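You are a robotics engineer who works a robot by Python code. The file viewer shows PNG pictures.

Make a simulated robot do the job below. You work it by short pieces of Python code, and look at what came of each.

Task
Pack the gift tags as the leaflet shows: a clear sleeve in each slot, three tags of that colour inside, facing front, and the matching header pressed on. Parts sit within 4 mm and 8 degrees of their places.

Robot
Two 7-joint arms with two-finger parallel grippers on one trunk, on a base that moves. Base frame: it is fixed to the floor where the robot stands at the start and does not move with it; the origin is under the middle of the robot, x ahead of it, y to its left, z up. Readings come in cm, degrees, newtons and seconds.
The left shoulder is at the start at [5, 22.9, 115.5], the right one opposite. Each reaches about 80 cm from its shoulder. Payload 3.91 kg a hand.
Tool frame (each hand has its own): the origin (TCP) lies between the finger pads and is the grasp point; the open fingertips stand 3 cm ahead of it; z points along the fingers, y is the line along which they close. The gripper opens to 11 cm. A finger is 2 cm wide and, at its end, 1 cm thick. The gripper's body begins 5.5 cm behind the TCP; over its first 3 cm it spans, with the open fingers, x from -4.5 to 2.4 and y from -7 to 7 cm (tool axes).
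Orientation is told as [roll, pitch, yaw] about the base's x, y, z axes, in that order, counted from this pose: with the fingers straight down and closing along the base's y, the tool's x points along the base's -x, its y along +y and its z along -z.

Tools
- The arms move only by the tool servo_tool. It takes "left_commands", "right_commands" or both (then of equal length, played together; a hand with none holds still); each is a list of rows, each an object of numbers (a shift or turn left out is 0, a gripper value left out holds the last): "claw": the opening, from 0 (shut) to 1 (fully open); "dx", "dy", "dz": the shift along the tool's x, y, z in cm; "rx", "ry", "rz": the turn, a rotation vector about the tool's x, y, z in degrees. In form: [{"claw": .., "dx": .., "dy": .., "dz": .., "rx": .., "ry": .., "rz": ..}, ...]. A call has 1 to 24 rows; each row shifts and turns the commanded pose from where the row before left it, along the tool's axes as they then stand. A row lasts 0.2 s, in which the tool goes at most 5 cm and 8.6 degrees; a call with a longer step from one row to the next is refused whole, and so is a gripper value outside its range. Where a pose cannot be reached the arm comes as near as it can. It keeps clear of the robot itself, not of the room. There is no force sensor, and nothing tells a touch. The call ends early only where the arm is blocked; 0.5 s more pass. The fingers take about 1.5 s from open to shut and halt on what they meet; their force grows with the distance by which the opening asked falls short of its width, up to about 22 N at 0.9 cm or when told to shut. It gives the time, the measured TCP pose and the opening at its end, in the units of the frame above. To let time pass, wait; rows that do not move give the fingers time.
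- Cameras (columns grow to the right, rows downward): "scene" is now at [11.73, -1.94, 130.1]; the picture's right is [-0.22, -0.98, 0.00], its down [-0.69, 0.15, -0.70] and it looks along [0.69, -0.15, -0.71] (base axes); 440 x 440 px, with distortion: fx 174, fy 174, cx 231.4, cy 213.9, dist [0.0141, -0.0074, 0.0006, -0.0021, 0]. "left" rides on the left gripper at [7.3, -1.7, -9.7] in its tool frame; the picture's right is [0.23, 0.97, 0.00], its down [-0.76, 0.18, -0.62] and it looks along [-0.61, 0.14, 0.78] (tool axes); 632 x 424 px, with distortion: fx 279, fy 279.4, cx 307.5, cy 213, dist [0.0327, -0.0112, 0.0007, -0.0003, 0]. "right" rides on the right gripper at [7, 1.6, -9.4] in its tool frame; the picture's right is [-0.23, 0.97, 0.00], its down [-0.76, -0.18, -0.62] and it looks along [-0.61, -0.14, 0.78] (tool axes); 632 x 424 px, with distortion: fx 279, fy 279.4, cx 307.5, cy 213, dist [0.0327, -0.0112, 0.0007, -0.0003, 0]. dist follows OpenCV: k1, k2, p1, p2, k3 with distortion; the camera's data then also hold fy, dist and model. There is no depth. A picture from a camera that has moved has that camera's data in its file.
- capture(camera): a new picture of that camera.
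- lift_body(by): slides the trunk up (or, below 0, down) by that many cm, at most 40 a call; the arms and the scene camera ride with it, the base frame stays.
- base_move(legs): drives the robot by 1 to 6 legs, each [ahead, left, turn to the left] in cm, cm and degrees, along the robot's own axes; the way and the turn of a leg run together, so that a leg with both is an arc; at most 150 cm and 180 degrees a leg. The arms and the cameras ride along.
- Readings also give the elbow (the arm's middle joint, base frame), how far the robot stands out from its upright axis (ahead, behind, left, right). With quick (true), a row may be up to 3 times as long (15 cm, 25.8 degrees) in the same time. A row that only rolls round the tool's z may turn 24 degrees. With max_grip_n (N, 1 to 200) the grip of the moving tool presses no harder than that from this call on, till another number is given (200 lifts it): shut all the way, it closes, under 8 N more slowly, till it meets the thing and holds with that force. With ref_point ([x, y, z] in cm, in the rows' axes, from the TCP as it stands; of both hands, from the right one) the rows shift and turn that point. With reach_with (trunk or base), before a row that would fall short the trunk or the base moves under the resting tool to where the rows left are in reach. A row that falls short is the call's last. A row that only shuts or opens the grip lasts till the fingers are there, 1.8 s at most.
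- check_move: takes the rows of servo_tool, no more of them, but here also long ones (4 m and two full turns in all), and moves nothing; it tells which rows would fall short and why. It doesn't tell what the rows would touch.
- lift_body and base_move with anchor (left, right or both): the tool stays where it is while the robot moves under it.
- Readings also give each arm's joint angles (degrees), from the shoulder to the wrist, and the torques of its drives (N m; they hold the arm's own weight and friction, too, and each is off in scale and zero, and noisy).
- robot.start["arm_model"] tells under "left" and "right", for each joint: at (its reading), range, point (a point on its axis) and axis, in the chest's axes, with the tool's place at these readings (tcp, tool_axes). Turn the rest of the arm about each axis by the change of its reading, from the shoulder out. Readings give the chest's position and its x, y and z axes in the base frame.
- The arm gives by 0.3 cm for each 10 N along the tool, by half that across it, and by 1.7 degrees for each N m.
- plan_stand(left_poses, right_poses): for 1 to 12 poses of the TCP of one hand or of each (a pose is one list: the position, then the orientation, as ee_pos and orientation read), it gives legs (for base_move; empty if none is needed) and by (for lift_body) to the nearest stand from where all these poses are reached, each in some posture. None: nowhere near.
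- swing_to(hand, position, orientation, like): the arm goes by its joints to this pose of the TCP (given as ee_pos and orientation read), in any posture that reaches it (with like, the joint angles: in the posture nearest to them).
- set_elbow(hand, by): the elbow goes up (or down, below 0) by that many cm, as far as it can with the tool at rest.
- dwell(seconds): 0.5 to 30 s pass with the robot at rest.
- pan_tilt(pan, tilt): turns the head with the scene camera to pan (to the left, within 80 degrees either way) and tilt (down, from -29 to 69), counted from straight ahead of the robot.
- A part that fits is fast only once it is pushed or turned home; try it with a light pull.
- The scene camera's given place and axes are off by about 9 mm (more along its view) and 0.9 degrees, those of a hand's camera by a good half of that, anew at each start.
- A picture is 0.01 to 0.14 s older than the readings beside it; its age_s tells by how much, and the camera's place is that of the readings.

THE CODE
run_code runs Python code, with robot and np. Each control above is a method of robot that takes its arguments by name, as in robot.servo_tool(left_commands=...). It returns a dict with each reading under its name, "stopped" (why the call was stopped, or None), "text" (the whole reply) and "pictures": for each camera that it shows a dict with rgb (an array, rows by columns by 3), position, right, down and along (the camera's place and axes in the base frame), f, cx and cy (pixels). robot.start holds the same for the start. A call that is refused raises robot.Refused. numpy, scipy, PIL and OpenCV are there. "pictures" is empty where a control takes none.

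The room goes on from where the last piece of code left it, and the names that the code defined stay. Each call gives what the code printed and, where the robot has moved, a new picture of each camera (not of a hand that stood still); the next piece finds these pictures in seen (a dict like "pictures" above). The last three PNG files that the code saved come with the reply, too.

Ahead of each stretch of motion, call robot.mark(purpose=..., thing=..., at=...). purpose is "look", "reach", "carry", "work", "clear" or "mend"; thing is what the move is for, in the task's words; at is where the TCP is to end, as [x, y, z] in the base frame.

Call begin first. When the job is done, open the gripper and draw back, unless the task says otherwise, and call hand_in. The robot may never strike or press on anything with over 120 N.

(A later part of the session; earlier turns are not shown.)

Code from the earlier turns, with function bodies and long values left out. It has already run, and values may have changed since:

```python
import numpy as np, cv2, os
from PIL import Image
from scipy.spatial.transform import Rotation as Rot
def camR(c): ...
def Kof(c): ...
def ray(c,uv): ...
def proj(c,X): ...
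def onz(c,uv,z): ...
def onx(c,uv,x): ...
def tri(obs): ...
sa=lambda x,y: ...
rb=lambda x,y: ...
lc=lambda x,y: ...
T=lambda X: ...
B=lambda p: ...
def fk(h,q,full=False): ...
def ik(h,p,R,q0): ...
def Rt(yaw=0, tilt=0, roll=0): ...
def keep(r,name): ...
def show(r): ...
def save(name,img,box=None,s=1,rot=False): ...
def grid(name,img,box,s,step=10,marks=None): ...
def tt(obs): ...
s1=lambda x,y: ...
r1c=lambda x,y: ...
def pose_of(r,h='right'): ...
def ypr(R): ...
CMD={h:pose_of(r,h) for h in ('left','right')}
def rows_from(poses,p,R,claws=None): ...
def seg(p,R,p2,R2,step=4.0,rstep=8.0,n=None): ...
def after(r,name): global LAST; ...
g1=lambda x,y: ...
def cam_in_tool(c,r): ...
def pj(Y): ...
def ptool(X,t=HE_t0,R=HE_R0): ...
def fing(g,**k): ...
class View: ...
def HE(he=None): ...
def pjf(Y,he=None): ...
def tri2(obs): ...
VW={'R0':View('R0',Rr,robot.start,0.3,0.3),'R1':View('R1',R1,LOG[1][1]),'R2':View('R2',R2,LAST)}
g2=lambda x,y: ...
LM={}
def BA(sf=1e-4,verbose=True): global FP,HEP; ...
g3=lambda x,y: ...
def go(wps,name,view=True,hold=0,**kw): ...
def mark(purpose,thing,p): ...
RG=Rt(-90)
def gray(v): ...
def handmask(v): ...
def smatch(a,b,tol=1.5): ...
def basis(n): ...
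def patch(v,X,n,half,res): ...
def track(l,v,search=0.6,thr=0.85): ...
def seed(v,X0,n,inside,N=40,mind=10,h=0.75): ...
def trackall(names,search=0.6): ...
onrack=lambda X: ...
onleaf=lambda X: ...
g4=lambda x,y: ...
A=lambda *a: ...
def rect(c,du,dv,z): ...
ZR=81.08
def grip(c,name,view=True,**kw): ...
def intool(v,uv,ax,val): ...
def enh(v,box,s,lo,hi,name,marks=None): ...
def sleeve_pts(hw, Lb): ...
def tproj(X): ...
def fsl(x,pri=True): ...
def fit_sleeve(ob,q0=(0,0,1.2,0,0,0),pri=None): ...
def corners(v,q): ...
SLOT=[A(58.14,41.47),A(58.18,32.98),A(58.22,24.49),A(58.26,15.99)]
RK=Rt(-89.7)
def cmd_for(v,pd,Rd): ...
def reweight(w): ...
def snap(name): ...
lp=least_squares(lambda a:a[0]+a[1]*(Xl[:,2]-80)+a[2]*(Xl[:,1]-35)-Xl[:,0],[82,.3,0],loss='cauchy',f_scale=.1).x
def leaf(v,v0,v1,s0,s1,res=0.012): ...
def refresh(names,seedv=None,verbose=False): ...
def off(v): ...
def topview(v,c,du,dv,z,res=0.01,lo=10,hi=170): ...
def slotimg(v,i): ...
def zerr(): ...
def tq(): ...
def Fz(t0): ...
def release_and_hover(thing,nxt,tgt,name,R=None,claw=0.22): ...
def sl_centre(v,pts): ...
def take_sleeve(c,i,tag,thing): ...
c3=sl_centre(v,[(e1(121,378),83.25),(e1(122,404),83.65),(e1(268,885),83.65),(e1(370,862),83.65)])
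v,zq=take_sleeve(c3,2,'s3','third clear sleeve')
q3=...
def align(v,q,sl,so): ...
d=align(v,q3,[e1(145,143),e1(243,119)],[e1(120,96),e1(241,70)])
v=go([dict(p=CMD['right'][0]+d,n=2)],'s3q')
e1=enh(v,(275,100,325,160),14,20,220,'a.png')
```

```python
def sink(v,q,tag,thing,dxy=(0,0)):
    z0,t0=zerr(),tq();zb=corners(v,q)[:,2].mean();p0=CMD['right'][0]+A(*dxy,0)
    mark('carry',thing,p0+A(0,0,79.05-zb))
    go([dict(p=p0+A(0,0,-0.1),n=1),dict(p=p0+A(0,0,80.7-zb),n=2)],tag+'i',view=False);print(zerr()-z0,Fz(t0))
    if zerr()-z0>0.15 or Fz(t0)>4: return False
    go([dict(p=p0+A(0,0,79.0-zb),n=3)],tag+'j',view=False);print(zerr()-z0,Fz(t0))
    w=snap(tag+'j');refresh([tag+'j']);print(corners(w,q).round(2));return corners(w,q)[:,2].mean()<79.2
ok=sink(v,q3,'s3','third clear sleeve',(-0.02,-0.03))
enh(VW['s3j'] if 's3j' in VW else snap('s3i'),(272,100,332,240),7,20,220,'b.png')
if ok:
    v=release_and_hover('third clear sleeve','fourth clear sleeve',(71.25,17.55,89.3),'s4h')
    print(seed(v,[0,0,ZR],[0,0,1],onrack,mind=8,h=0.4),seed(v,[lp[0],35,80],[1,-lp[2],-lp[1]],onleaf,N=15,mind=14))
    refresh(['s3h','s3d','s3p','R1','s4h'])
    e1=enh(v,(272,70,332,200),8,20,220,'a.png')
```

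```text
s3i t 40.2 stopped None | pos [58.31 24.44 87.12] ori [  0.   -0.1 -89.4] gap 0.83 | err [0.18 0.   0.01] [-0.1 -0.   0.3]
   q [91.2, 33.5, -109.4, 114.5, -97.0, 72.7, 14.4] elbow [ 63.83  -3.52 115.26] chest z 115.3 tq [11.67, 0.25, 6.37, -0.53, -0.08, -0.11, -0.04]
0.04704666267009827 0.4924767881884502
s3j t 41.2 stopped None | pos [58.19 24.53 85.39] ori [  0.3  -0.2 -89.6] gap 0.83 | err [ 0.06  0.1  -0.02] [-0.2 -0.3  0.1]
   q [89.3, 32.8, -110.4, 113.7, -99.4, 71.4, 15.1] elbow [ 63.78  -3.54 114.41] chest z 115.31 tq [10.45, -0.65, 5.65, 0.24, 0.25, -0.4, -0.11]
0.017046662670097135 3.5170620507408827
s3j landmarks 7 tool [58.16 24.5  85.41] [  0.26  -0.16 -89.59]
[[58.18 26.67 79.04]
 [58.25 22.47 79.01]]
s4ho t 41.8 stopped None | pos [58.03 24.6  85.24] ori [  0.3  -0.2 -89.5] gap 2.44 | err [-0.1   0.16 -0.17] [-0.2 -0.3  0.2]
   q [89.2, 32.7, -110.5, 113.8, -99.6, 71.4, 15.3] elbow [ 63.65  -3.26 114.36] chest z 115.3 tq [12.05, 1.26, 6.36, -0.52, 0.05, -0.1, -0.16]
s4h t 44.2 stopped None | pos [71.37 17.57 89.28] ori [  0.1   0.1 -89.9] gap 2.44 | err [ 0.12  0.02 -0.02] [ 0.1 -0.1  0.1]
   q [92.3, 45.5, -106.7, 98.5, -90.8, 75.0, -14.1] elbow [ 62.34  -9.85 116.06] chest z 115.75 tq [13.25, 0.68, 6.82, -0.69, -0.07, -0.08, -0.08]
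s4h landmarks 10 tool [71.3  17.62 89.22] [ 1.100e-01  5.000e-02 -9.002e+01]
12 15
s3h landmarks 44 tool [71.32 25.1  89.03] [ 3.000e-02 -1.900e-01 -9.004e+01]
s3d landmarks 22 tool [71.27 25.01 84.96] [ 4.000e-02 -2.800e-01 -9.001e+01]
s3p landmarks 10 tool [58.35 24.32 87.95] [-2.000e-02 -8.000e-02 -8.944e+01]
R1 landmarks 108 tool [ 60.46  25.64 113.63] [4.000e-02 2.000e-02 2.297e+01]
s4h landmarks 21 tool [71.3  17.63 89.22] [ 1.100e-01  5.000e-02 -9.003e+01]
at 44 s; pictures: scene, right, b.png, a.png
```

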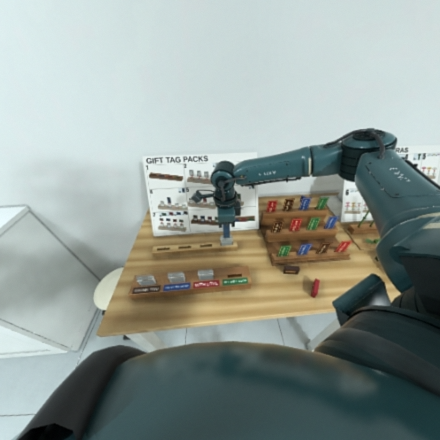

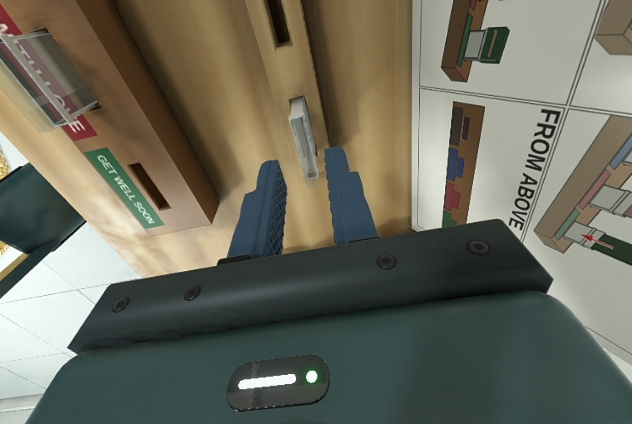

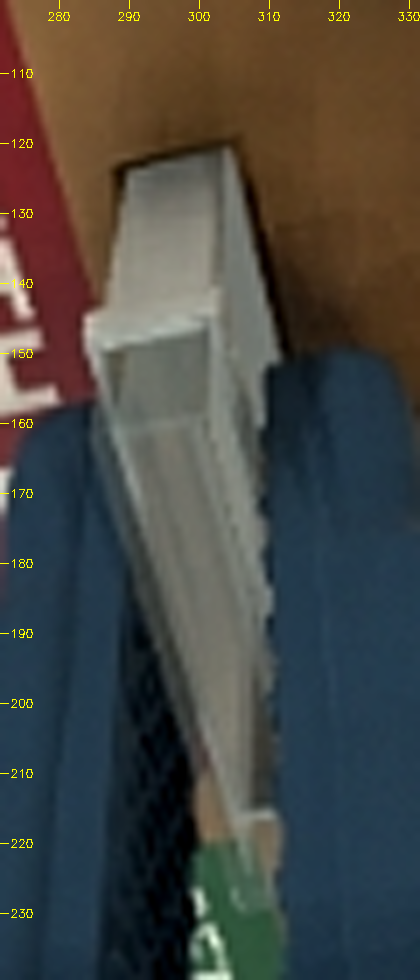

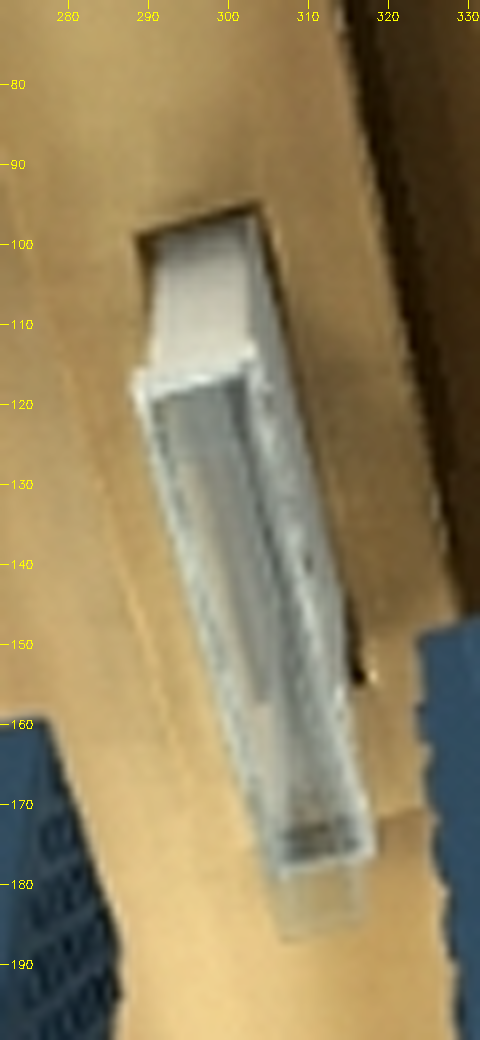

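```python
c4=sl_centre(v,[(e1(133,370),83.25),(e1(134,396),83.65),(e1(272,877),83.65),(e1(376,855),83.65)]);print(c4)
SLOT[3]=A(58.26,16.05)
v,zq=take_sleeve(c4,3,'s4','fourth clear sleeve')
e1=enh(v,(272,95,332,240),8,20,220,'a.png')
```

```text
[[70.84 19.77 83.25]
 [70.85 19.71 83.65]
 [70.91 15.47 83.65]
 [71.81 15.48 83.65]]
[71.35082249 17.60736201]
s4d t 45.2 stopped None | pos [71.32 17.75 85.12] ori [  0.1   0.1 -89.9] gap 2.44 | err [-0.    0.18  0.02] [ 0.1 -0.1 -0. ]
   q [89.1, 43.6, -109.7, 96.0, -93.2, 69.9, -13.9] elbow [ 62.62  -8.97 114.66] chest z 115.51 tq [12.96, 1.21, 6.42, -0.68, -0.09, -0.15, -0.05]
s4d landmarks 24 tool [71.34 17.78 85.14] [ 1.600e-01  3.000e-02 -8.999e+01]
offset of sleeve [ 0.01 -0.17]
s4g t 46.0 stopped None | pos [71.29 17.75 85.1 ] ori [  0.1   0.1 -89.9] gap 0.86 | err [-0.03  0.18  0.  ] [ 0.1 -0.1 -0. ]
   q [89.1, 43.7, -109.7, 96.1, -93.2, 69.9, -13.8] elbow [ 62.62  -8.97 114.66] chest z 115.5 tq [12.91, 0.91, 6.41, -0.69, 0.01, -0.08, -0.04]
s4p t 48.0 stopped None | pos [58.33 16.32 88.36] ori [  0.    0.  -89.5] gap 0.86 | err [0.07 0.18 0.16] [0.  0.  0.2]
   q [93.7, 50.2, -111.5, 126.2, -99.3, 73.6, 9.4] elbow [ 61.37 -12.29 116.1 ] chest z 115.34 tq [10.0, 0.62, 5.7, -0.79, 0.11, -0.2, -0.14]
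s4p landmarks 10 tool [58.36 16.28 88.34] [-0.000e+00  1.000e-02 -8.953e+01]
at 48 s; pictures: scene, right, a.png
```

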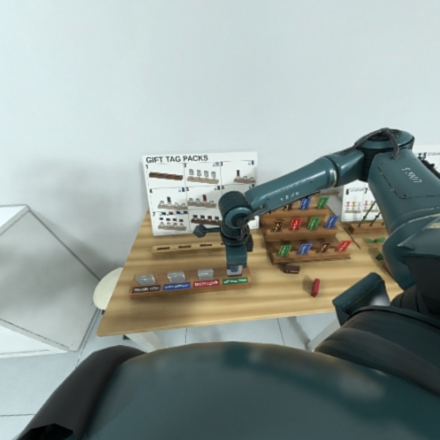

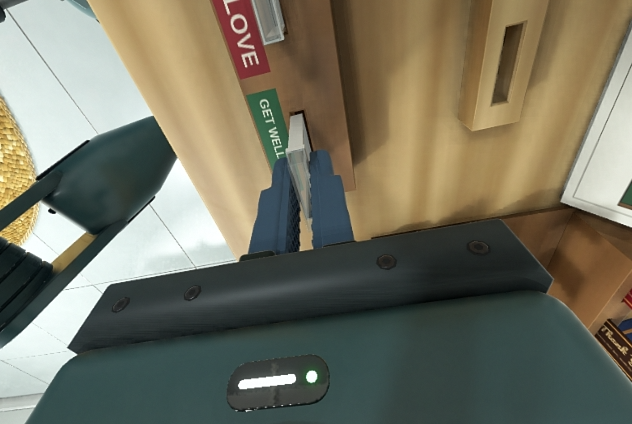

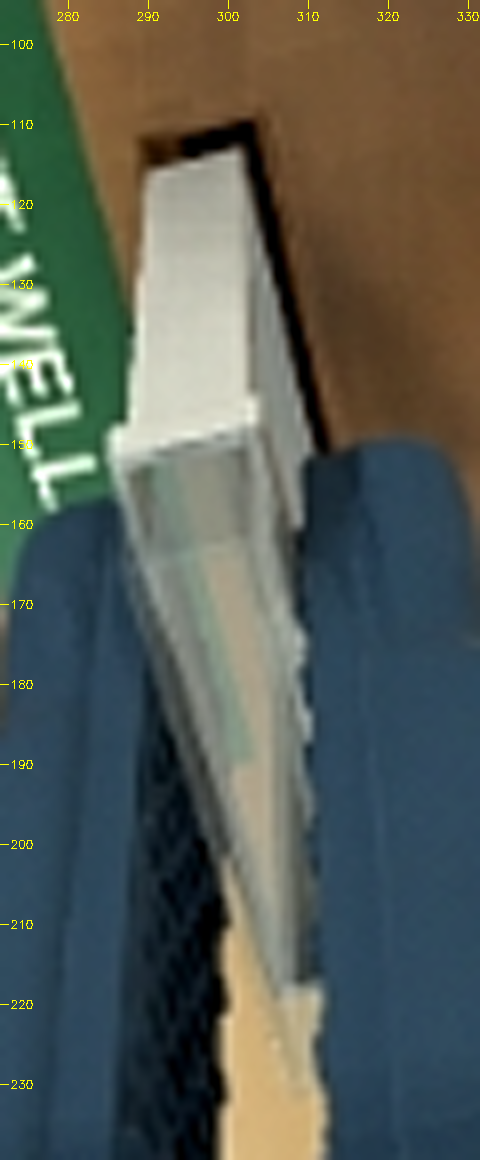

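```python
ZR=81.04
q4=fit_sleeve(dict(botF=e1(146,171),botB=e1(244,146),bbF=e1(110,430),bbB=e1(258,394),btF=e1(111,461),farF=e1(280,990),colB=e1(245,540)),pri=lambda q:[q[4]/.5,(q[2]-zq)/.05])
d=align(v,q4,[e1(146,171),e1(244,146)],[e1(136,140),e1(254,117)])
assert np.abs(d[:2]).max()<0.4
d[2]+=0.2
v=go([dict(p=CMD['right'][0]+d,n=2)],'s4q');refresh(['s4q'])
print(corners(v,q4).round(2))
e1=enh(v,(275,100,325,160),14,20,220,'a.png')
```

```text
q [-0.21 -0.01  1.53  0.26  0.39 -0.22] sd [0.02 0.01 0.04 0.21 0.19 0.26] res [ 0.   0.   0.4  0.1 -0.5  0.2  0.4  0.3 -1.   0.1 -0.  -0.2  0.9 -0.4
 -0.2  0.1 -0.2  0.3  0.1]
corners [[58.3, 18.21, 81.83], [58.35, 14.01, 81.8]] 
sleeve edge [[57.9, 18.2, 81.83], [58.68, 18.22, 81.83]] 
slot end [[57.78, 18.2, 81.04], [58.75, 18.17, 81.04]]
shift [-0.02 -0.11 -0.79]
s4q t 48.9 stopped None | pos [58.29 16.31 87.52] ori [  0.    0.  -89.5] gap 0.86 | err [ 0.05  0.29 -0.1 ] [0.  0.  0.2]
   q [92.8, 50.1, -112.0, 125.8, -100.4, 73.0, 9.4] elbow [ 61.47 -12.57 115.73] chest z 115.34 tq [9.96, -0.1, 5.97, -0.48, 0.05, -0.11, -0.11]
s4q landmarks 9 tool [58.31 16.12 87.55] [-4.000e-02  0.000e+00 -8.954e+01]
[[58.25 18.05 81.04]
 [58.3  13.85 81.01]]
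at 49 s; pictures: scene, right, a.png
```

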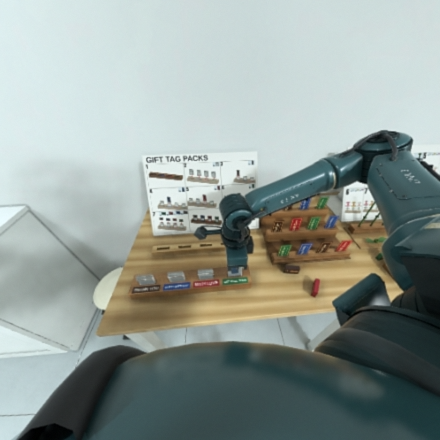

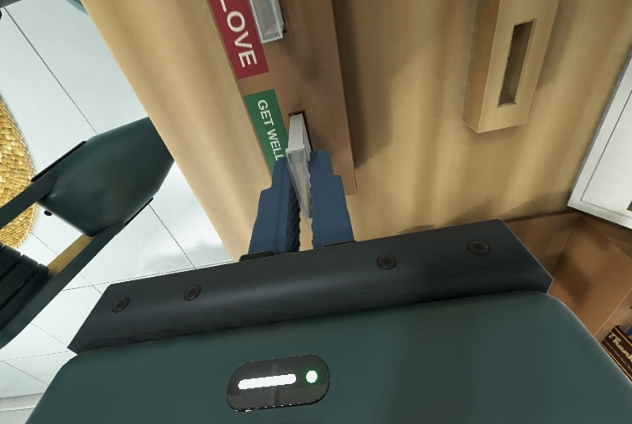

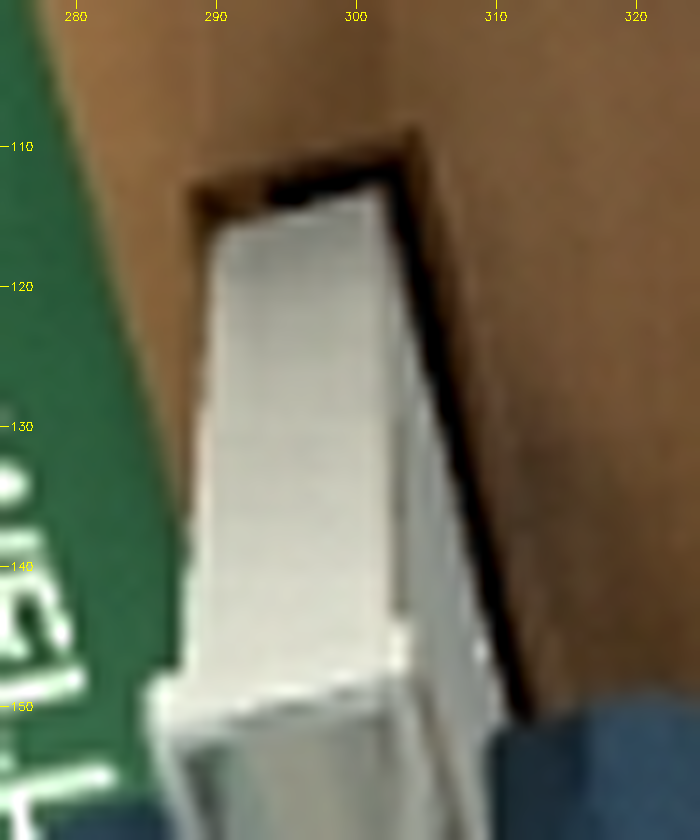

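```python
def reweight(w):
    w.p0=w.p_ee*.7+w.p_c*.3;w.R0=Rot.from_matrix([w.R_ee,w.R_c]).mean([.7,.3]).as_matrix()
    if w.name!='R0': w.sp=0.06;w.sr=0.07
for w in VW.values(): reweight(w)
ok=sink(v,q4,'s4','fourth clear sleeve',(0,0.01));print(ok)
BA()
e1=grid('a.png',VW['R0'].rgb,(185,180,335,275),9)
e2=grid('b.png',VW['R1'].rgb,(0,25,165,230),6)
```

```text
s4i t 49.7 stopped None | pos [58.35 16.1  87.23] ori [  0.    0.  -89.5] gap 0.86 | err [ 0.11  0.07 -0.05] [0.  0.  0.2]
   q [92.3, 50.1, -112.2, 125.6, -101.0, 72.6, 9.5] elbow [ 61.34 -12.13 115.31] chest z 115.34 tq [10.41, 0.15, 5.37, -0.24, -0.05, -0.14, -0.1]
0.04124229229240939 0.058014569000130876
s4j t 50.8 stopped None | pos [58.29 16.21 85.56] ori [  0.1   0.  -89.5] gap 0.86 | err [ 0.06  0.18 -0.02] [ 0.  -0.1  0.2]
   q [90.1, 49.4, -113.1, 124.6, -103.7, 71.2, 10.1] elbow [ 61.39 -12.12 114.72] chest z 115.34 tq [10.04, 0.34, 5.5, 0.22, 0.34, -0.13, -0.17]
0.07124229229241053 0.35015667200275413
s4j landmarks 9 tool [58.3  16.18 85.56] [  0.11  -0.   -89.54]
[[58.25 18.11 79.05]
 [58.3  13.91 79.02]]
True
HE [ 0.719  0.171 -1.437 -0.665 -0.201 -0.218  0.   ] FP [0.97  3.033 0.074] 
 sd [0.038 0.022 0.106 0.063 0.072 0.065 0.    0.012 0.095 0.014]
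 finger res [-0.6 -0.7 -0.   0.5  0.5 -0.5  0.2  0.1  0.2  0.1  0.4 -0.3 -0.3  0.
 -0.  -0.1 -0.  -0.1 -0.7  0.3  0.2  0.1 -0.  -0.5 -0.1  1.1]
  R0 23 rms 0.2 [-0.03  0.09  0.02  0.05  0.02 -0.06]
  R1 108 rms 0.1 [-0.    0.03 -0.07  0.   -0.02  0.07]
  R2 69 rms 0.08 [ 0.08  0.1   0.    0.07 -0.14 -0.04]
  s1h 60 rms 0.05 [ 0.01 -0.04  0.04 -0.03  0.04  0.04]
  s1d 27 rms 0.03 [ 0.05  0.04 -0.01 -0.01  0.01  0.02]
  s1g 27 rms 0.03 [ 0.04  0.02 -0.01  0.   -0.02 -0.  ]
  s1p 5 rms 0.04 [-0.02  0.05 -0.    0.01  0.    0.  ]
  s1i 4 rms 0.03 [ 0.07  0.02 -0.02  0.   -0.01 -0.01]
  s1m 4 rms 0.05 [-0.03 -0.02  0.   -0.    0.    0.  ]
  s1u 4 rms 0.08 [-0.06  0.    0.02  0.    0.01  0.01]
  s1v 4 rms 0.07 [-0.07 -0.02  0.04  0.    0.01  0.01]
  s1r 4 rms 0.06 [ 0.02 -0.07  0.   -0.01 -0.   -0.  ]
  s1w 4 rms 0.02 [-0.02 -0.05  0.01 -0.    0.    0.  ]
  s1x 4 rms 0.07 [ 0.08  0.05 -0.04  0.   -0.01 -0.01]
  s2h 34 rms 0.06 [0.02 0.02 0.01 0.   0.02 0.02]
  s2d 18 rms 0.06 [-0.01  0.07 -0.    0.    0.01  0.01]
  s2p 9 rms 0.05 [-0.02 -0.05 -0.01 -0.    0.01 -0.04]
  s2q 9 rms 0.03 [ 0.02 -0.05  0.01 -0.   -0.    0.01]
  s2j 6 rms 0.06 [ 0.01  0.03  0.02  0.   -0.   -0.  ]
  s3h 44 rms 0.07 [ 0.04  0.02  0.02 -0.   -0.01 -0.  ]
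  s3d 22 rms 0.08 [-0.02 -0.08 -0.03  0.    0.01  0.02]
  s3p 10 rms 0.06 [ 0.01 -0.09 -0.01 -0.01 -0.   -0.  ]
  s3q 10 rms 0.05 [-0.06  0.02  0.02  0.    0.01 -0.  ]
  s3j 7 rms 0.08 [-0.06 -0.02  0.01 -0.    0.    0.  ]
  s4h 26 rms 0.04 [-0.1   0.06 -0.05  0.01 -0.   -0.06]
  s4d 24 rms 0.04 [-0.04  0.02  0.03 -0.01  0.01 -0.03]
  s4p 10 rms 0.06 [ 0.02  0.03 -0.04  0.   -0.01 -0.  ]
  s4q 9 rms 0.07 [ 0.04 -0.16  0.04 -0.01 -0.    0.  ]
  s4j 9 rms 0.06 [-0.02 -0.02 -0.01 -0.    0.    0.  ]
at 51 s; pictures: scene, right, a.png, b.png
```

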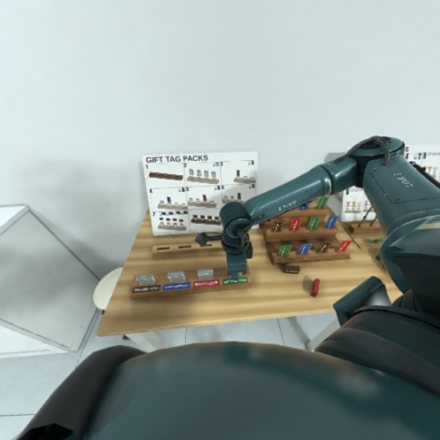

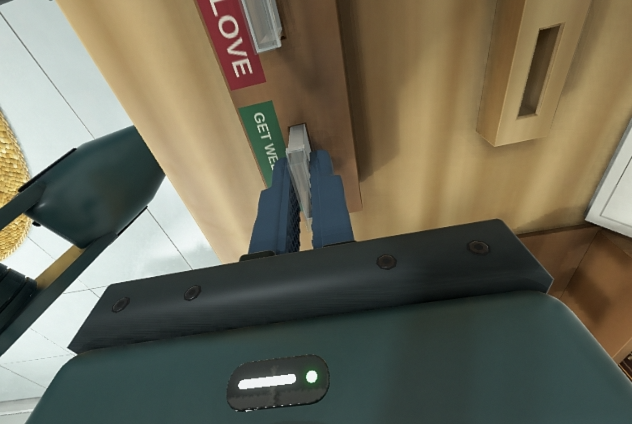

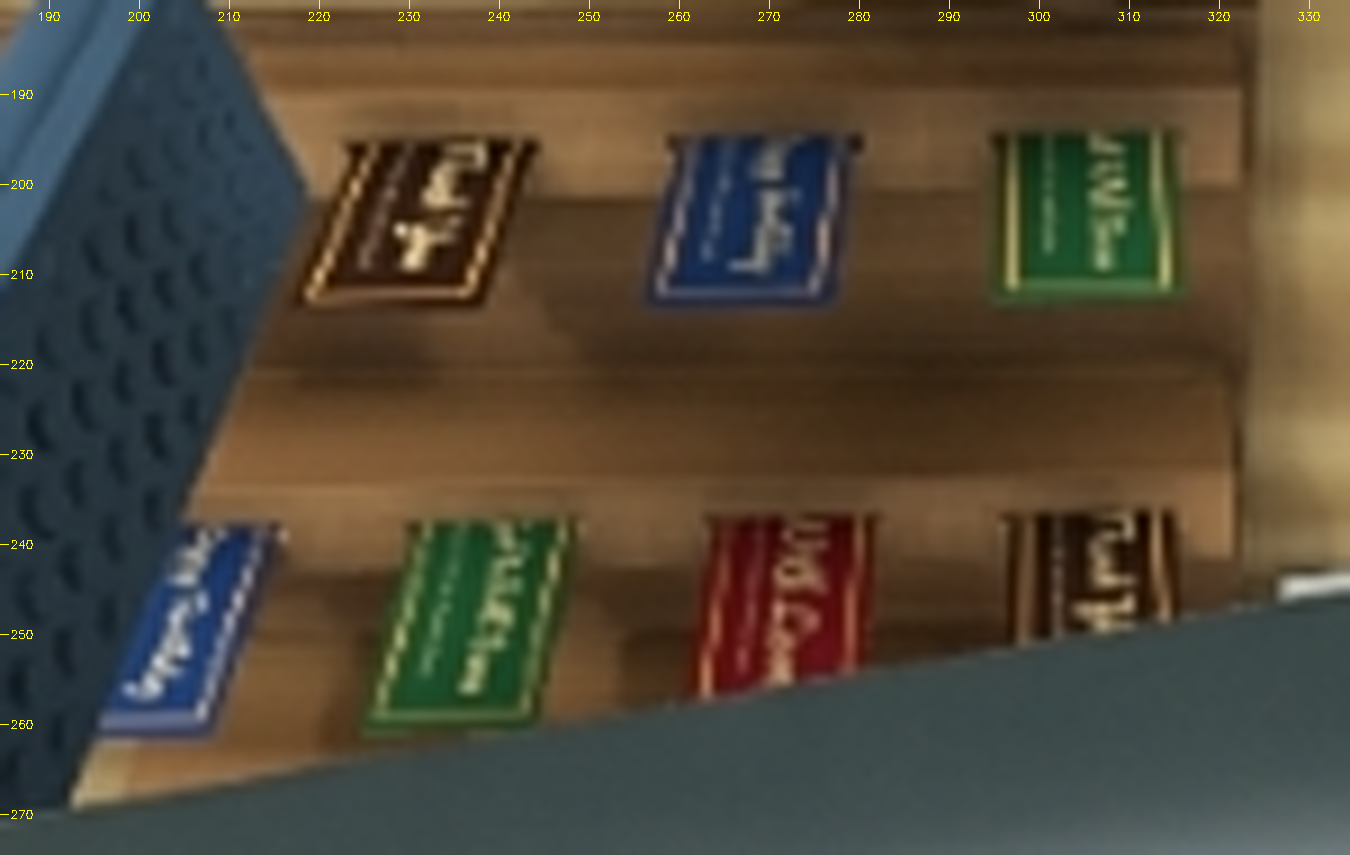

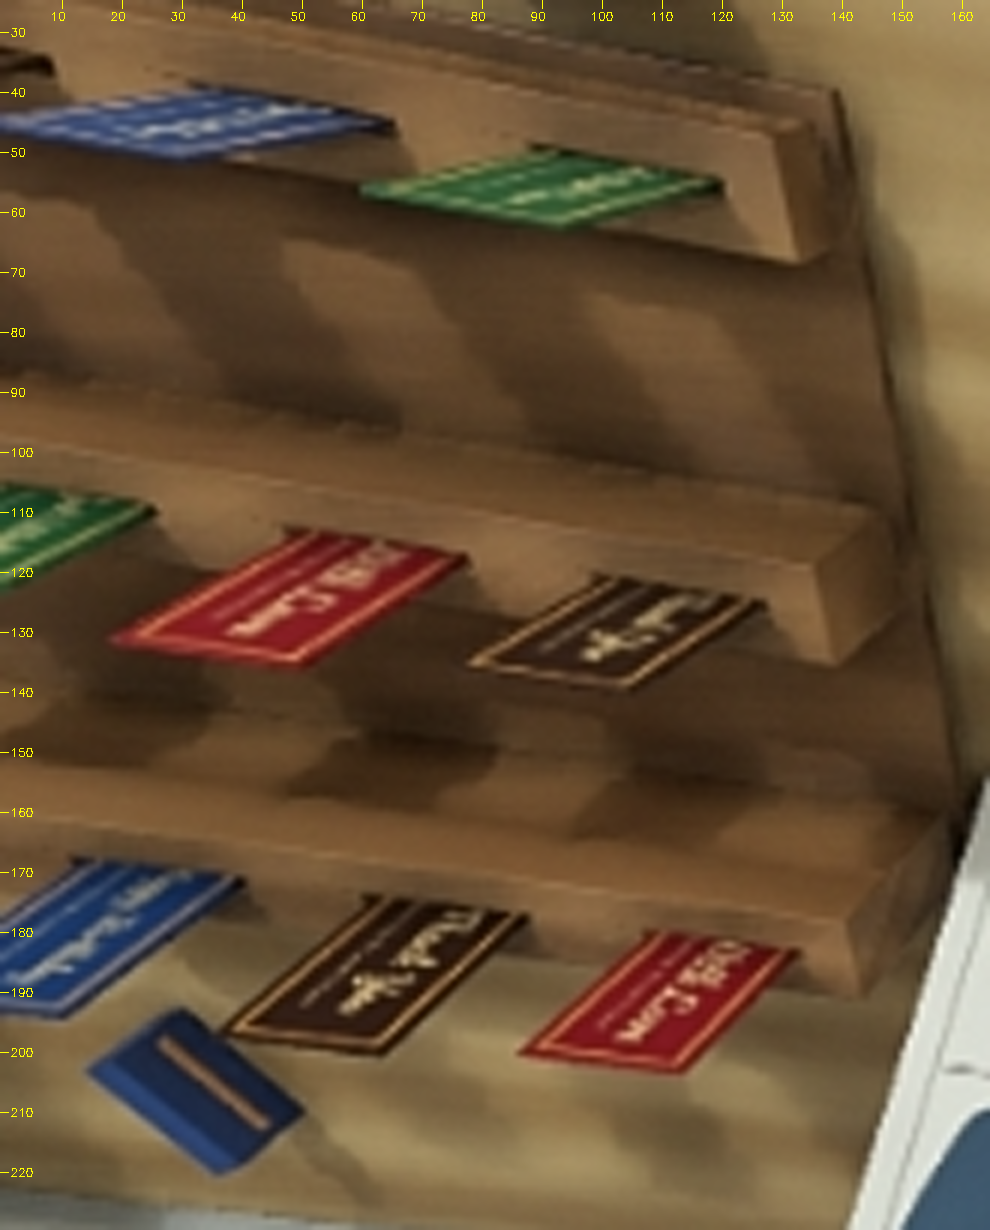

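```python
v0=VW['R0'];v1=VW['R1']
print('g1 top',tri2([(v0,e1(1185,300)),(v1,e2(562,230))]),tri2([(v0,e1(993,302)),(v1,e2(358,193))]))
print('g1 slit',tri2([(v0,e1(1186,134)),(v1,e2(724,186))]),tri2([(v0,e1(990,134)),(v1,e2(528,148))]))
print('b1 top',tri2([(v0,e1(833,307)),(v1,e2(185,160))]))
print('b1 slit',tri2([(v0,e1(862,141)),(v1,e2(397,126))]),tri2([(v0,e1(668,139)),(v1,e2(188,87))]))
print('br2 slit',tri2([(v0,e1(1178,513)),(v1,e2(768,603))]),tri2([(v0,e1(1003,515)),(v1,e2(592,578))]))
print('r2 slit',tri2([(v0,e1(882,515)),(v1,e2(470,558))]),tri2([(v0,e1(705,517)),(v1,e2(285,530))]))
print('step corners',tri2([(v0,e1(1243,88)),(v1,e2(765,130))]),tri2([(v0,e1(1243,188)),(v1,e2(795,263))]),tri2([(v0,e1(1232,470)),(v1,e2(812,567))]),tri2([(v0,e1(1232,560)),(v1,e2(833,668))]))
for nm,uvs,vv in [('br2 top',[(627,691),(465,664)],(1.5,-2.3)),('r2 top',[(303,668),(107,641)],(-5.5,-9.3)),('r3 top',[(683,1076),(516,1054)],(1.5,-2.3)),('br3 top',[(383,1057),(217,1034)],(-5.5,-9.3)),('row3 slit',[(800,952),(643,932)],(1.6,-2.4))]:
    print(nm,[v1.on(e2(*uv),1,a).round(2) for uv,a in zip(uvs,vv)])
```

```text
g1 top (array([64.15,  0.89, 86.39]), [0.2, 0.1]) (array([64.2 , -2.84, 86.31]), [0.1, 0.1])
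g1 slit (array([64.29,  1.12, 80.58]), [0.2, 0.2]) (array([64.34, -3.05, 80.41]), [0.1, 0.1])
b1 top (array([64.2 , -5.91, 86.3 ]), [0.3, 0.2])
b1 slit (array([64.43, -5.75, 80.41]), [0.2, 0.1]) (array([64.41, -9.91, 80.39]), [0.2, 0.1])
br2 slit (array([73.3 ,  1.05, 82.62]), [0.2, 0.1]) (array([73.37, -2.98, 82.61]), [0.1, 0.0])
r2 slit (array([73.39, -5.75, 82.55]), [0.1, 0.0]) (array([73.42, -9.81, 82.55]), [0.2, 0.1])
step corners (array([62.96,  2.31, 80.75]), [0.1, 0.1]) (array([65.64,  2.37, 80.67]), [0.1, 0.1]) (array([72.2 ,  2.23, 82.46]), [0.1, 0.0]) (array([74.77,  2.31, 82.68]), [0.2, 0.1])
br2 top [array([72.49,  1.5 , 89.44]), array([72.94, -2.3 , 88.56])]
r2 top [array([73.5 , -5.5 , 88.81]), array([73.56, -9.3 , 88.79])]
r3 top [array([81.49,  1.5 , 91.43]), array([81.65, -2.3 , 91.2 ])]
br3 top [array([82.42, -5.5 , 91.01]), array([82.6, -9.3, 90.7])]
row3 slit [array([81.55,  1.6 , 85.82]), array([81.77, -2.4 , 85.58])]
at 51 s; pictures: none, as the robot has not moved
```

```python
COLV=[-0.97,-7.83,-14.7,-21.55];ROWU=[64.31,73.34,82.37];ROWZ=[80.5,82.6,84.7];TAGH=5.85
def slit(r,c): return A(ROWU[r]+0.0105*(COLV[0]-COLV[c]),COLV[c],ROWZ[r])
RS=Rt(-89.4)
p0=CMD['right'][0]
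mark('clear','fourth clear sleeve',(p0[0],p0[1],89))
grip(0.2,'s4o',view=False)
tgt=slit(1,0)+A(0,0,TAGH+3+1.2)
mark('reach','first brown tag',tgt)
v=go([dict(p=(p0[0],p0[1],88.9),step=2.0),dict(p=(61,13,92.3),R=RS),dict(p=tgt+A(-1.6,1.8,0.7),step=4.5),dict(p=tgt,n=2)],'t1h');refresh(['t1h'])
e1=enh(v,(262,70,342,200),8,0,200,'a.png')
```

```text
s4o t 51.3 stopped None | pos [58.26 16.16 85.55] ori [  0.1   0.  -89.5] gap 2.21 | err [ 0.03  0.13 -0.03] [ 0.  -0.1  0.2]
   q [90.1, 49.4, -113.2, 124.7, -103.7, 71.2, 10.1] elbow [ 61.39 -11.77 114.61] chest z 115.34 tq [9.96, 0.33, 5.82, -0.78, 0.05, -0.07, -0.15]
t1h t 53.7 stopped None | pos [73.5  -0.83 92.54] ori [  0.    0.  -89.5] gap 2.21 | err [ 0.16  0.14 -0.11] [ 0.   0.  -0.1]
   q [98.4, 74.7, -107.1, 104.1, -90.1, 80.7, -38.4] elbow [ 53.52 -22.75 116.27] chest z 115.6 tq [9.14, -0.76, 7.01, -0.89, -0.01, -0.14, -0.12]
t1h landmarks 0 tool [73.48 -0.81 92.54] [-1.000e-02  1.000e-02 -8.952e+01]
at 54 s; pictures: scene, right, a.png
```

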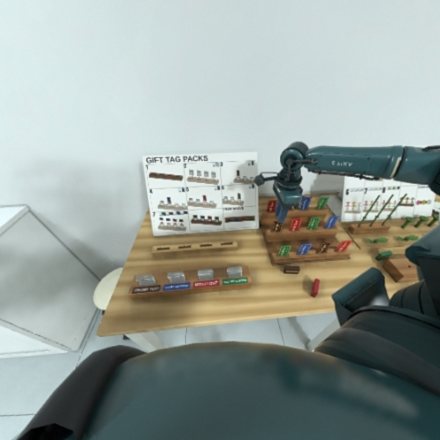

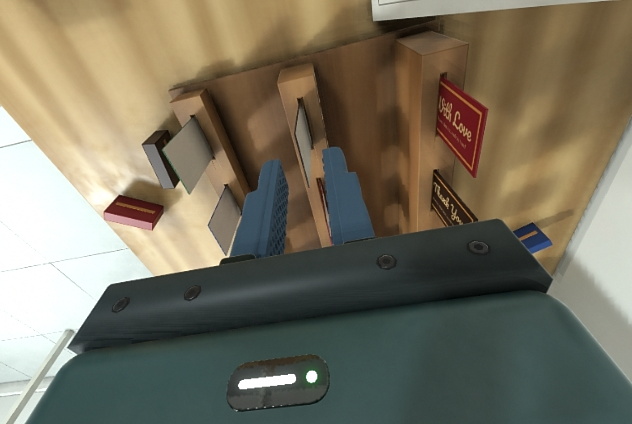

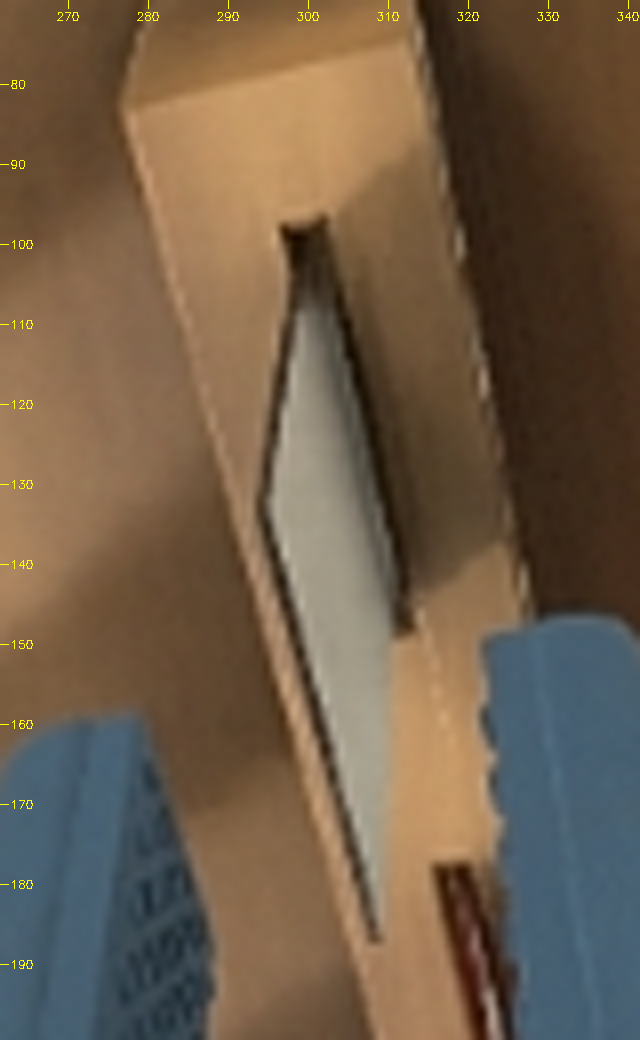

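```python
vt=v
g8=lambda x,y:((x+.5)/6-.5,25+(y+.5)/6-.5)
print('top near',tri2([(vt,e1(261,500)),(v1,g8(627,691))]),'top far',tri2([(vt,e1(378,942)),(v1,g8(465,664))]))
print('step corner',tri2([(vt,e1(122,108)),(v1,g8(812,567))]),tri2([(vt,e1(410,38)),(v1,g8(833,668))]))
for uv in [(279,224),(328,215),(416,632),(434,864),(472,862)]: print(vt.on(e1(*uv),2,82.6).round(2))
e2=enh(v,(385,20,505,190),7,0,200,'b.png')
e3=enh(v,(90,80,250,260),6,0,200,'c.png')
```

```text
top near (array([73.26,  0.81, 88.08]), [0.8, 1.6]) top far (array([73.31, -2.9 , 88.06]), [1.1, 1.7])
step corner (array([72.24,  2.28, 82.43]), [0.3, 0.6]) (array([74.81,  2.33, 82.6 ]), [0.2, 0.3])
[73.37  1.12 82.6 ]
[73.81  1.1  82.6 ]
[73.78 -2.98 82.6 ]
[73.42 -5.67 82.6 ]
[73.83 -5.74 82.6 ]
at 54 s; pictures: b.png, c.png
```

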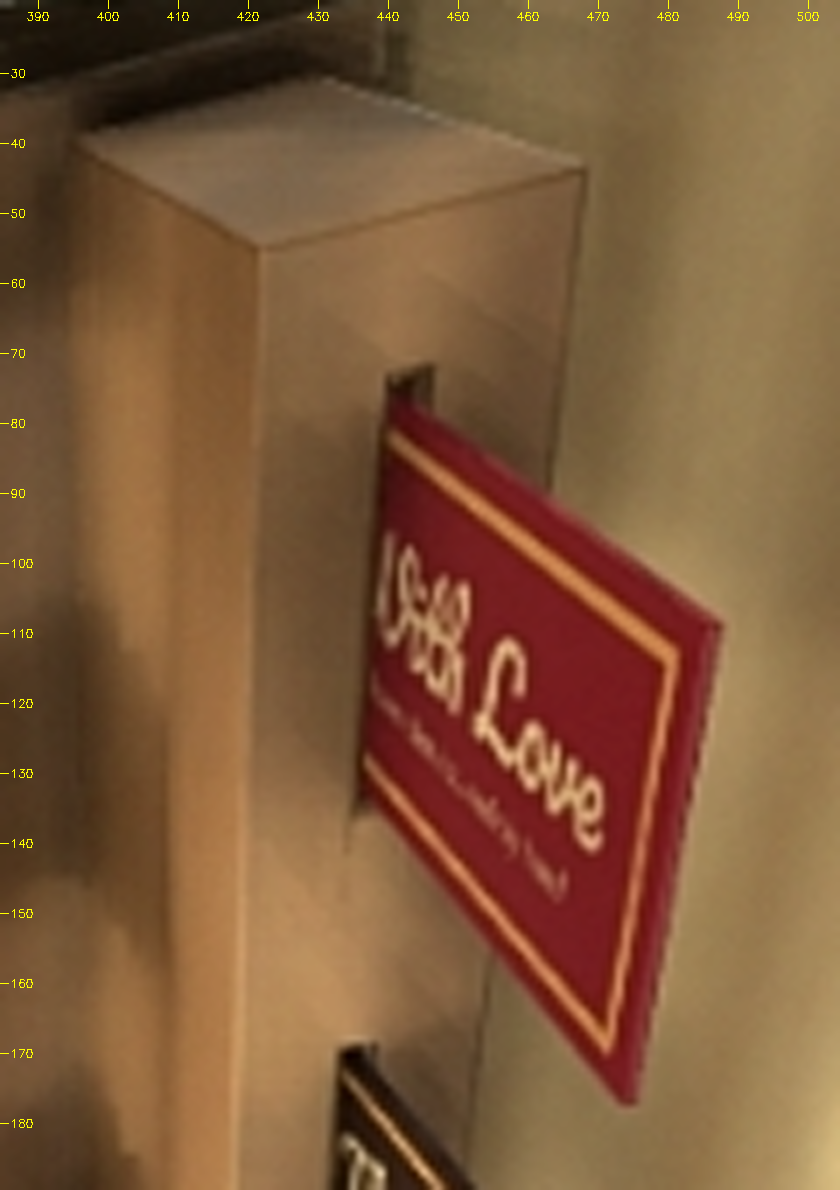

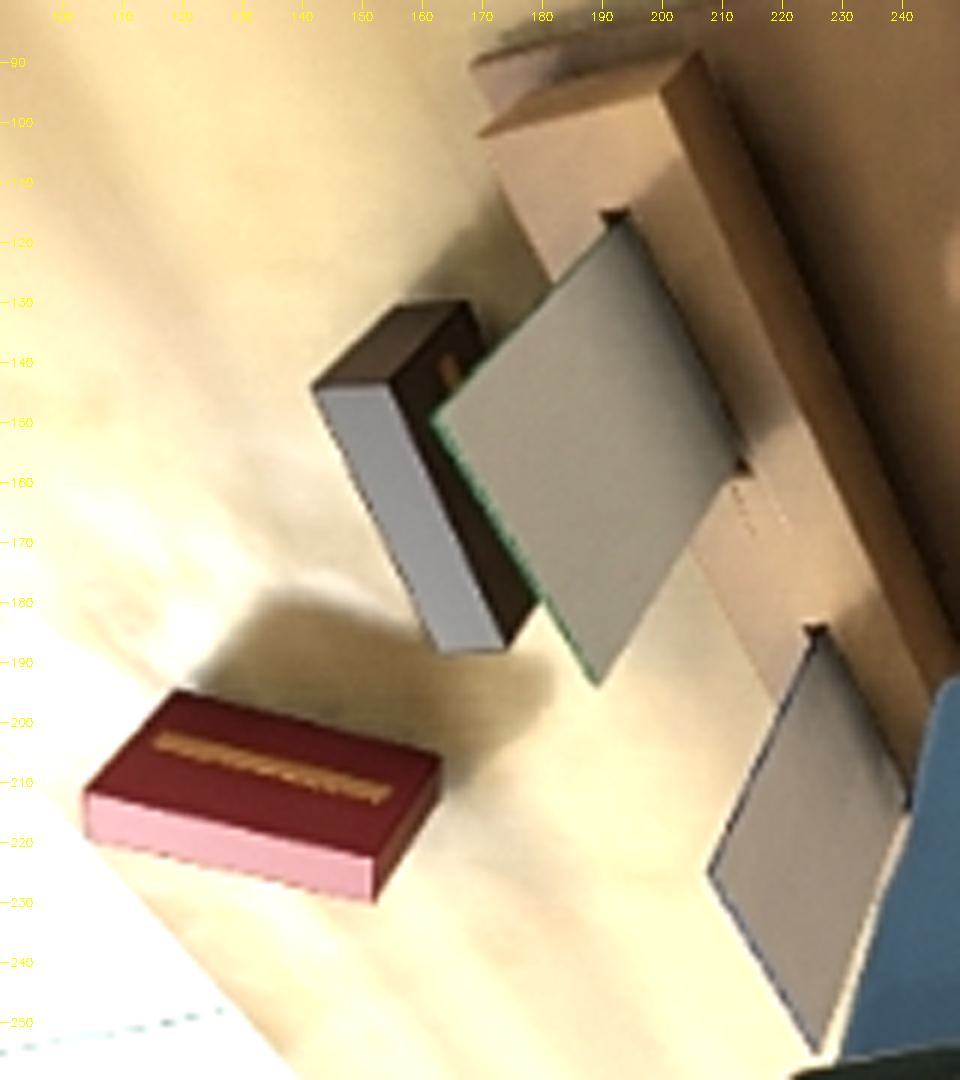

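```python
g9=e1
for z in (88.1,88.4): print([vt.on(g9(*uv),2,z).round(2) for uv in [(261,500),(378,942)]])
print([vt.on(g9(*uv),2,82.55).round(2) for uv in [(122,108),(410,38)]])
print('r3 top',tri2([(vt,e2(724,623)),(v1,g8(683,1076))]),tri2([(vt,e2(634,1108)),(v1,g8(516,1054))]))
print('step3',tri2([(vt,e2(259,250)),(v1,g8(842,920))]),tri2([(vt,e2(587,170)),(v1,g8(860,997))]))
print('g1 top',tri2([(vt,e3(430,418)),(v1,g8(562,230))]),tri2([(vt,e3(597,688)),(v1,g8(358,193))]))
print('step1',tri2([(vt,e3(478,135)),(v1,g8(765,130))]),tri2([(vt,e3(660,97)),(v1,g8(795,263))]))
d=A(73.57,-1.0,89.95)-vt.tool()[0]
mark('reach','first brown tag',(73.57,-1.0,89.95))
v=go([dict(p=CMD['right'][0]+d,step=1.3,claw=0.14)],'t1d')
print(v.tool()[0].round(2),ypr(v.tool()[1]))
e1=enh(v,(262,85,342,230),7,0,200,'a.png')
```

```text
[array([73.28,  0.87, 88.1 ]), array([73.3 , -2.96, 88.1 ])]
[array([73.32,  0.99, 88.4 ]), array([73.34, -2.76, 88.4 ])]
[array([72.27,  2.33, 82.55]), array([74.81,  2.33, 82.55])]
r3 top (array([82.42,  0.9 , 90.47]), [0.2, 0.8]) (array([82.73, -3.25, 89.93]), [0.2, 0.4])
step3 (array([81.28,  2.37, 84.7 ]), [0.4, 1.3]) (array([83.87,  2.36, 84.71]), [0.4, 1.4])
g1 top (array([64.22,  0.81, 86.17]), [0.4, 0.7]) (array([64.24, -2.92, 86.11]), [0.5, 0.6])
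step1 (array([63.1 ,  2.17, 80.1 ]), [1.0, 1.4]) (array([65.77,  2.2 , 80.27]), [0.2, 0.3])
t1d t 54.9 stopped None | pos [73.33 -1.12 89.93] ori [  0.    0.  -89.5] gap 1.54 | err [-0.1   0.04 -0.13] [ 0.   0.  -0.1]
   q [98.5, 73.9, -111.9, 103.1, -90.8, 76.1, -38.6] elbow [ 53.92 -22.89 116.27] chest z 115.55 tq [10.06, -0.26, 6.72, -0.95, -0.06, -0.03, -0.08]
[73.42 -1.12 89.98] [ 3.000e-02 -1.000e-02 -8.952e+01]
at 55 s; pictures: scene, right, a.png
```

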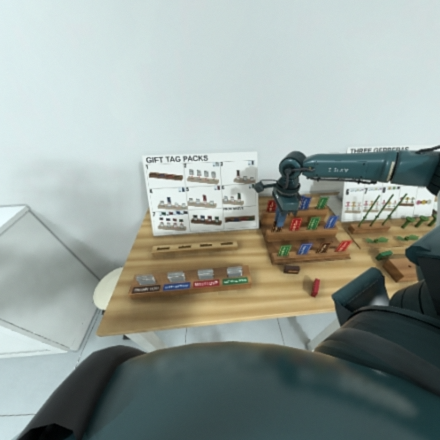

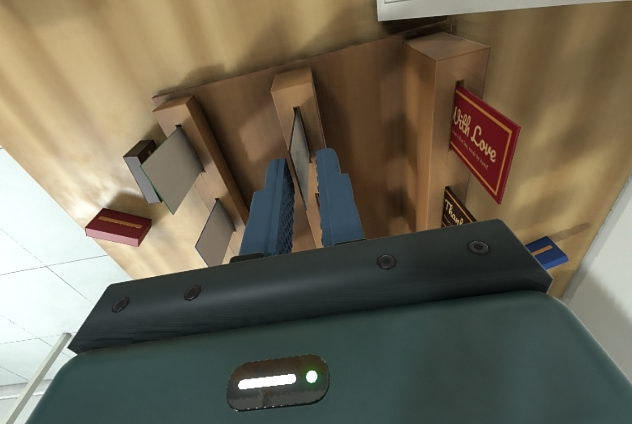

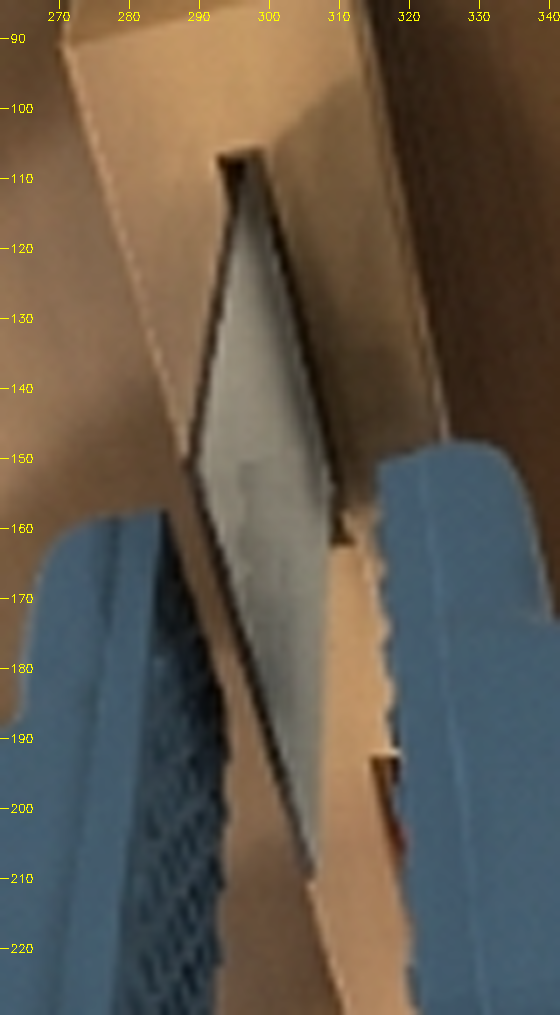

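```python
h=v.tool()[0][2]-82.55
for uv in [(217,156),(263,146),(357,545),(63,50)]: print(intool(v,e1(*uv),2,h).round(2))
h=v.tool()[0][2]-88.3
for uv in [(189,463),(315,883)]: print(intool(v,e1(*uv),2,h).round(2))
```

```text
[ 2.13 -0.25  7.43]
[2.12 0.18 7.43]
[-2.03  0.16  7.43]
[ 3.32 -1.34  7.43]
[ 1.92 -0.33  1.68]
[-1.88 -0.31  1.68]
at 55 s; pictures: none, as the robot has not moved
```

```python
def RI(tilt=1.5): return Rot.from_euler('y',tilt,degrees=True).as_matrix()@RK   # top of the tag leans to the back
def carry_tag(i,thing,tag,zb,du=0.0,dv=0.0,tilt=1.5,h=0.8,lift=2.3):
    p0=CMD['right'][0];R=RI(tilt)
    tgt=A(SLOT[i][0]+du,SLOT[i][1]+dv,85.3+h)-R@A(0,0,zb)
    mark('carry',thing,tgt)
    zc=max(tgt[2]+1.2,p0[2]+lift+1)
    d=(tgt-p0)*A(1,1,0);d/=np.linalg.norm(d)
    v=go([dict(p=p0+A(0,0,lift),step=1.3),dict(p=A(p0[0],p0[1]+2.5,zc),step=3.5),dict(p=A(tgt[0],tgt[1],tgt[2]+1.0)-2.0*d,R=R,step=4.8),dict(p=tgt,n=2)],tag+'p');refresh([tag+'p'])
    return v
vg=grip(0,'t1g')
enh(vg,(262,85,342,230),7,0,200,'b.png')
v=carry_tag(0,'first brown tag','t1',9.28,dv=-0.02)
e1=enh(v,(265,70,335,190),9,0,200,'a.png')
```

```text
t1g t 55.5 stopped None | pos [73.33 -1.13 89.94] ori [  0.1   0.  -89.5] gap 0.01 | err [-0.1   0.03 -0.12] [ 0.  -0.1 -0.1]
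   q [98.5, 73.9, -111.9, 103.2, -90.9, 76.1, -38.5] elbow [ 53.92 -22.89 116.27] chest z 115.55 tq [9.26, -0.92, 6.86, -1.36, 0.07, -0.01, -0.15]
t1p t 59.1 stopped None | pos [58.23 41.55 95.29] ori [ -1.4  -0.2 -89.5] gap 0.0 | err [-0.15  0.1  -0.09] [-0.21 -0.1   0.2 ]
   q [96.7, 4.0, -101.2, 81.3, -80.3, 80.4, 8.3] elbow [ 61.24  11.85 119.21] chest z 115.8 tq [14.68, 1.25, 7.11, -2.01, -0.04, -0.17, -0.12]
t1p landmarks 28 tool [58.26 41.59 95.32] [ -1.37  -0.13 -89.53]
at 59 s; pictures: scene, right, b.png, a.png
```

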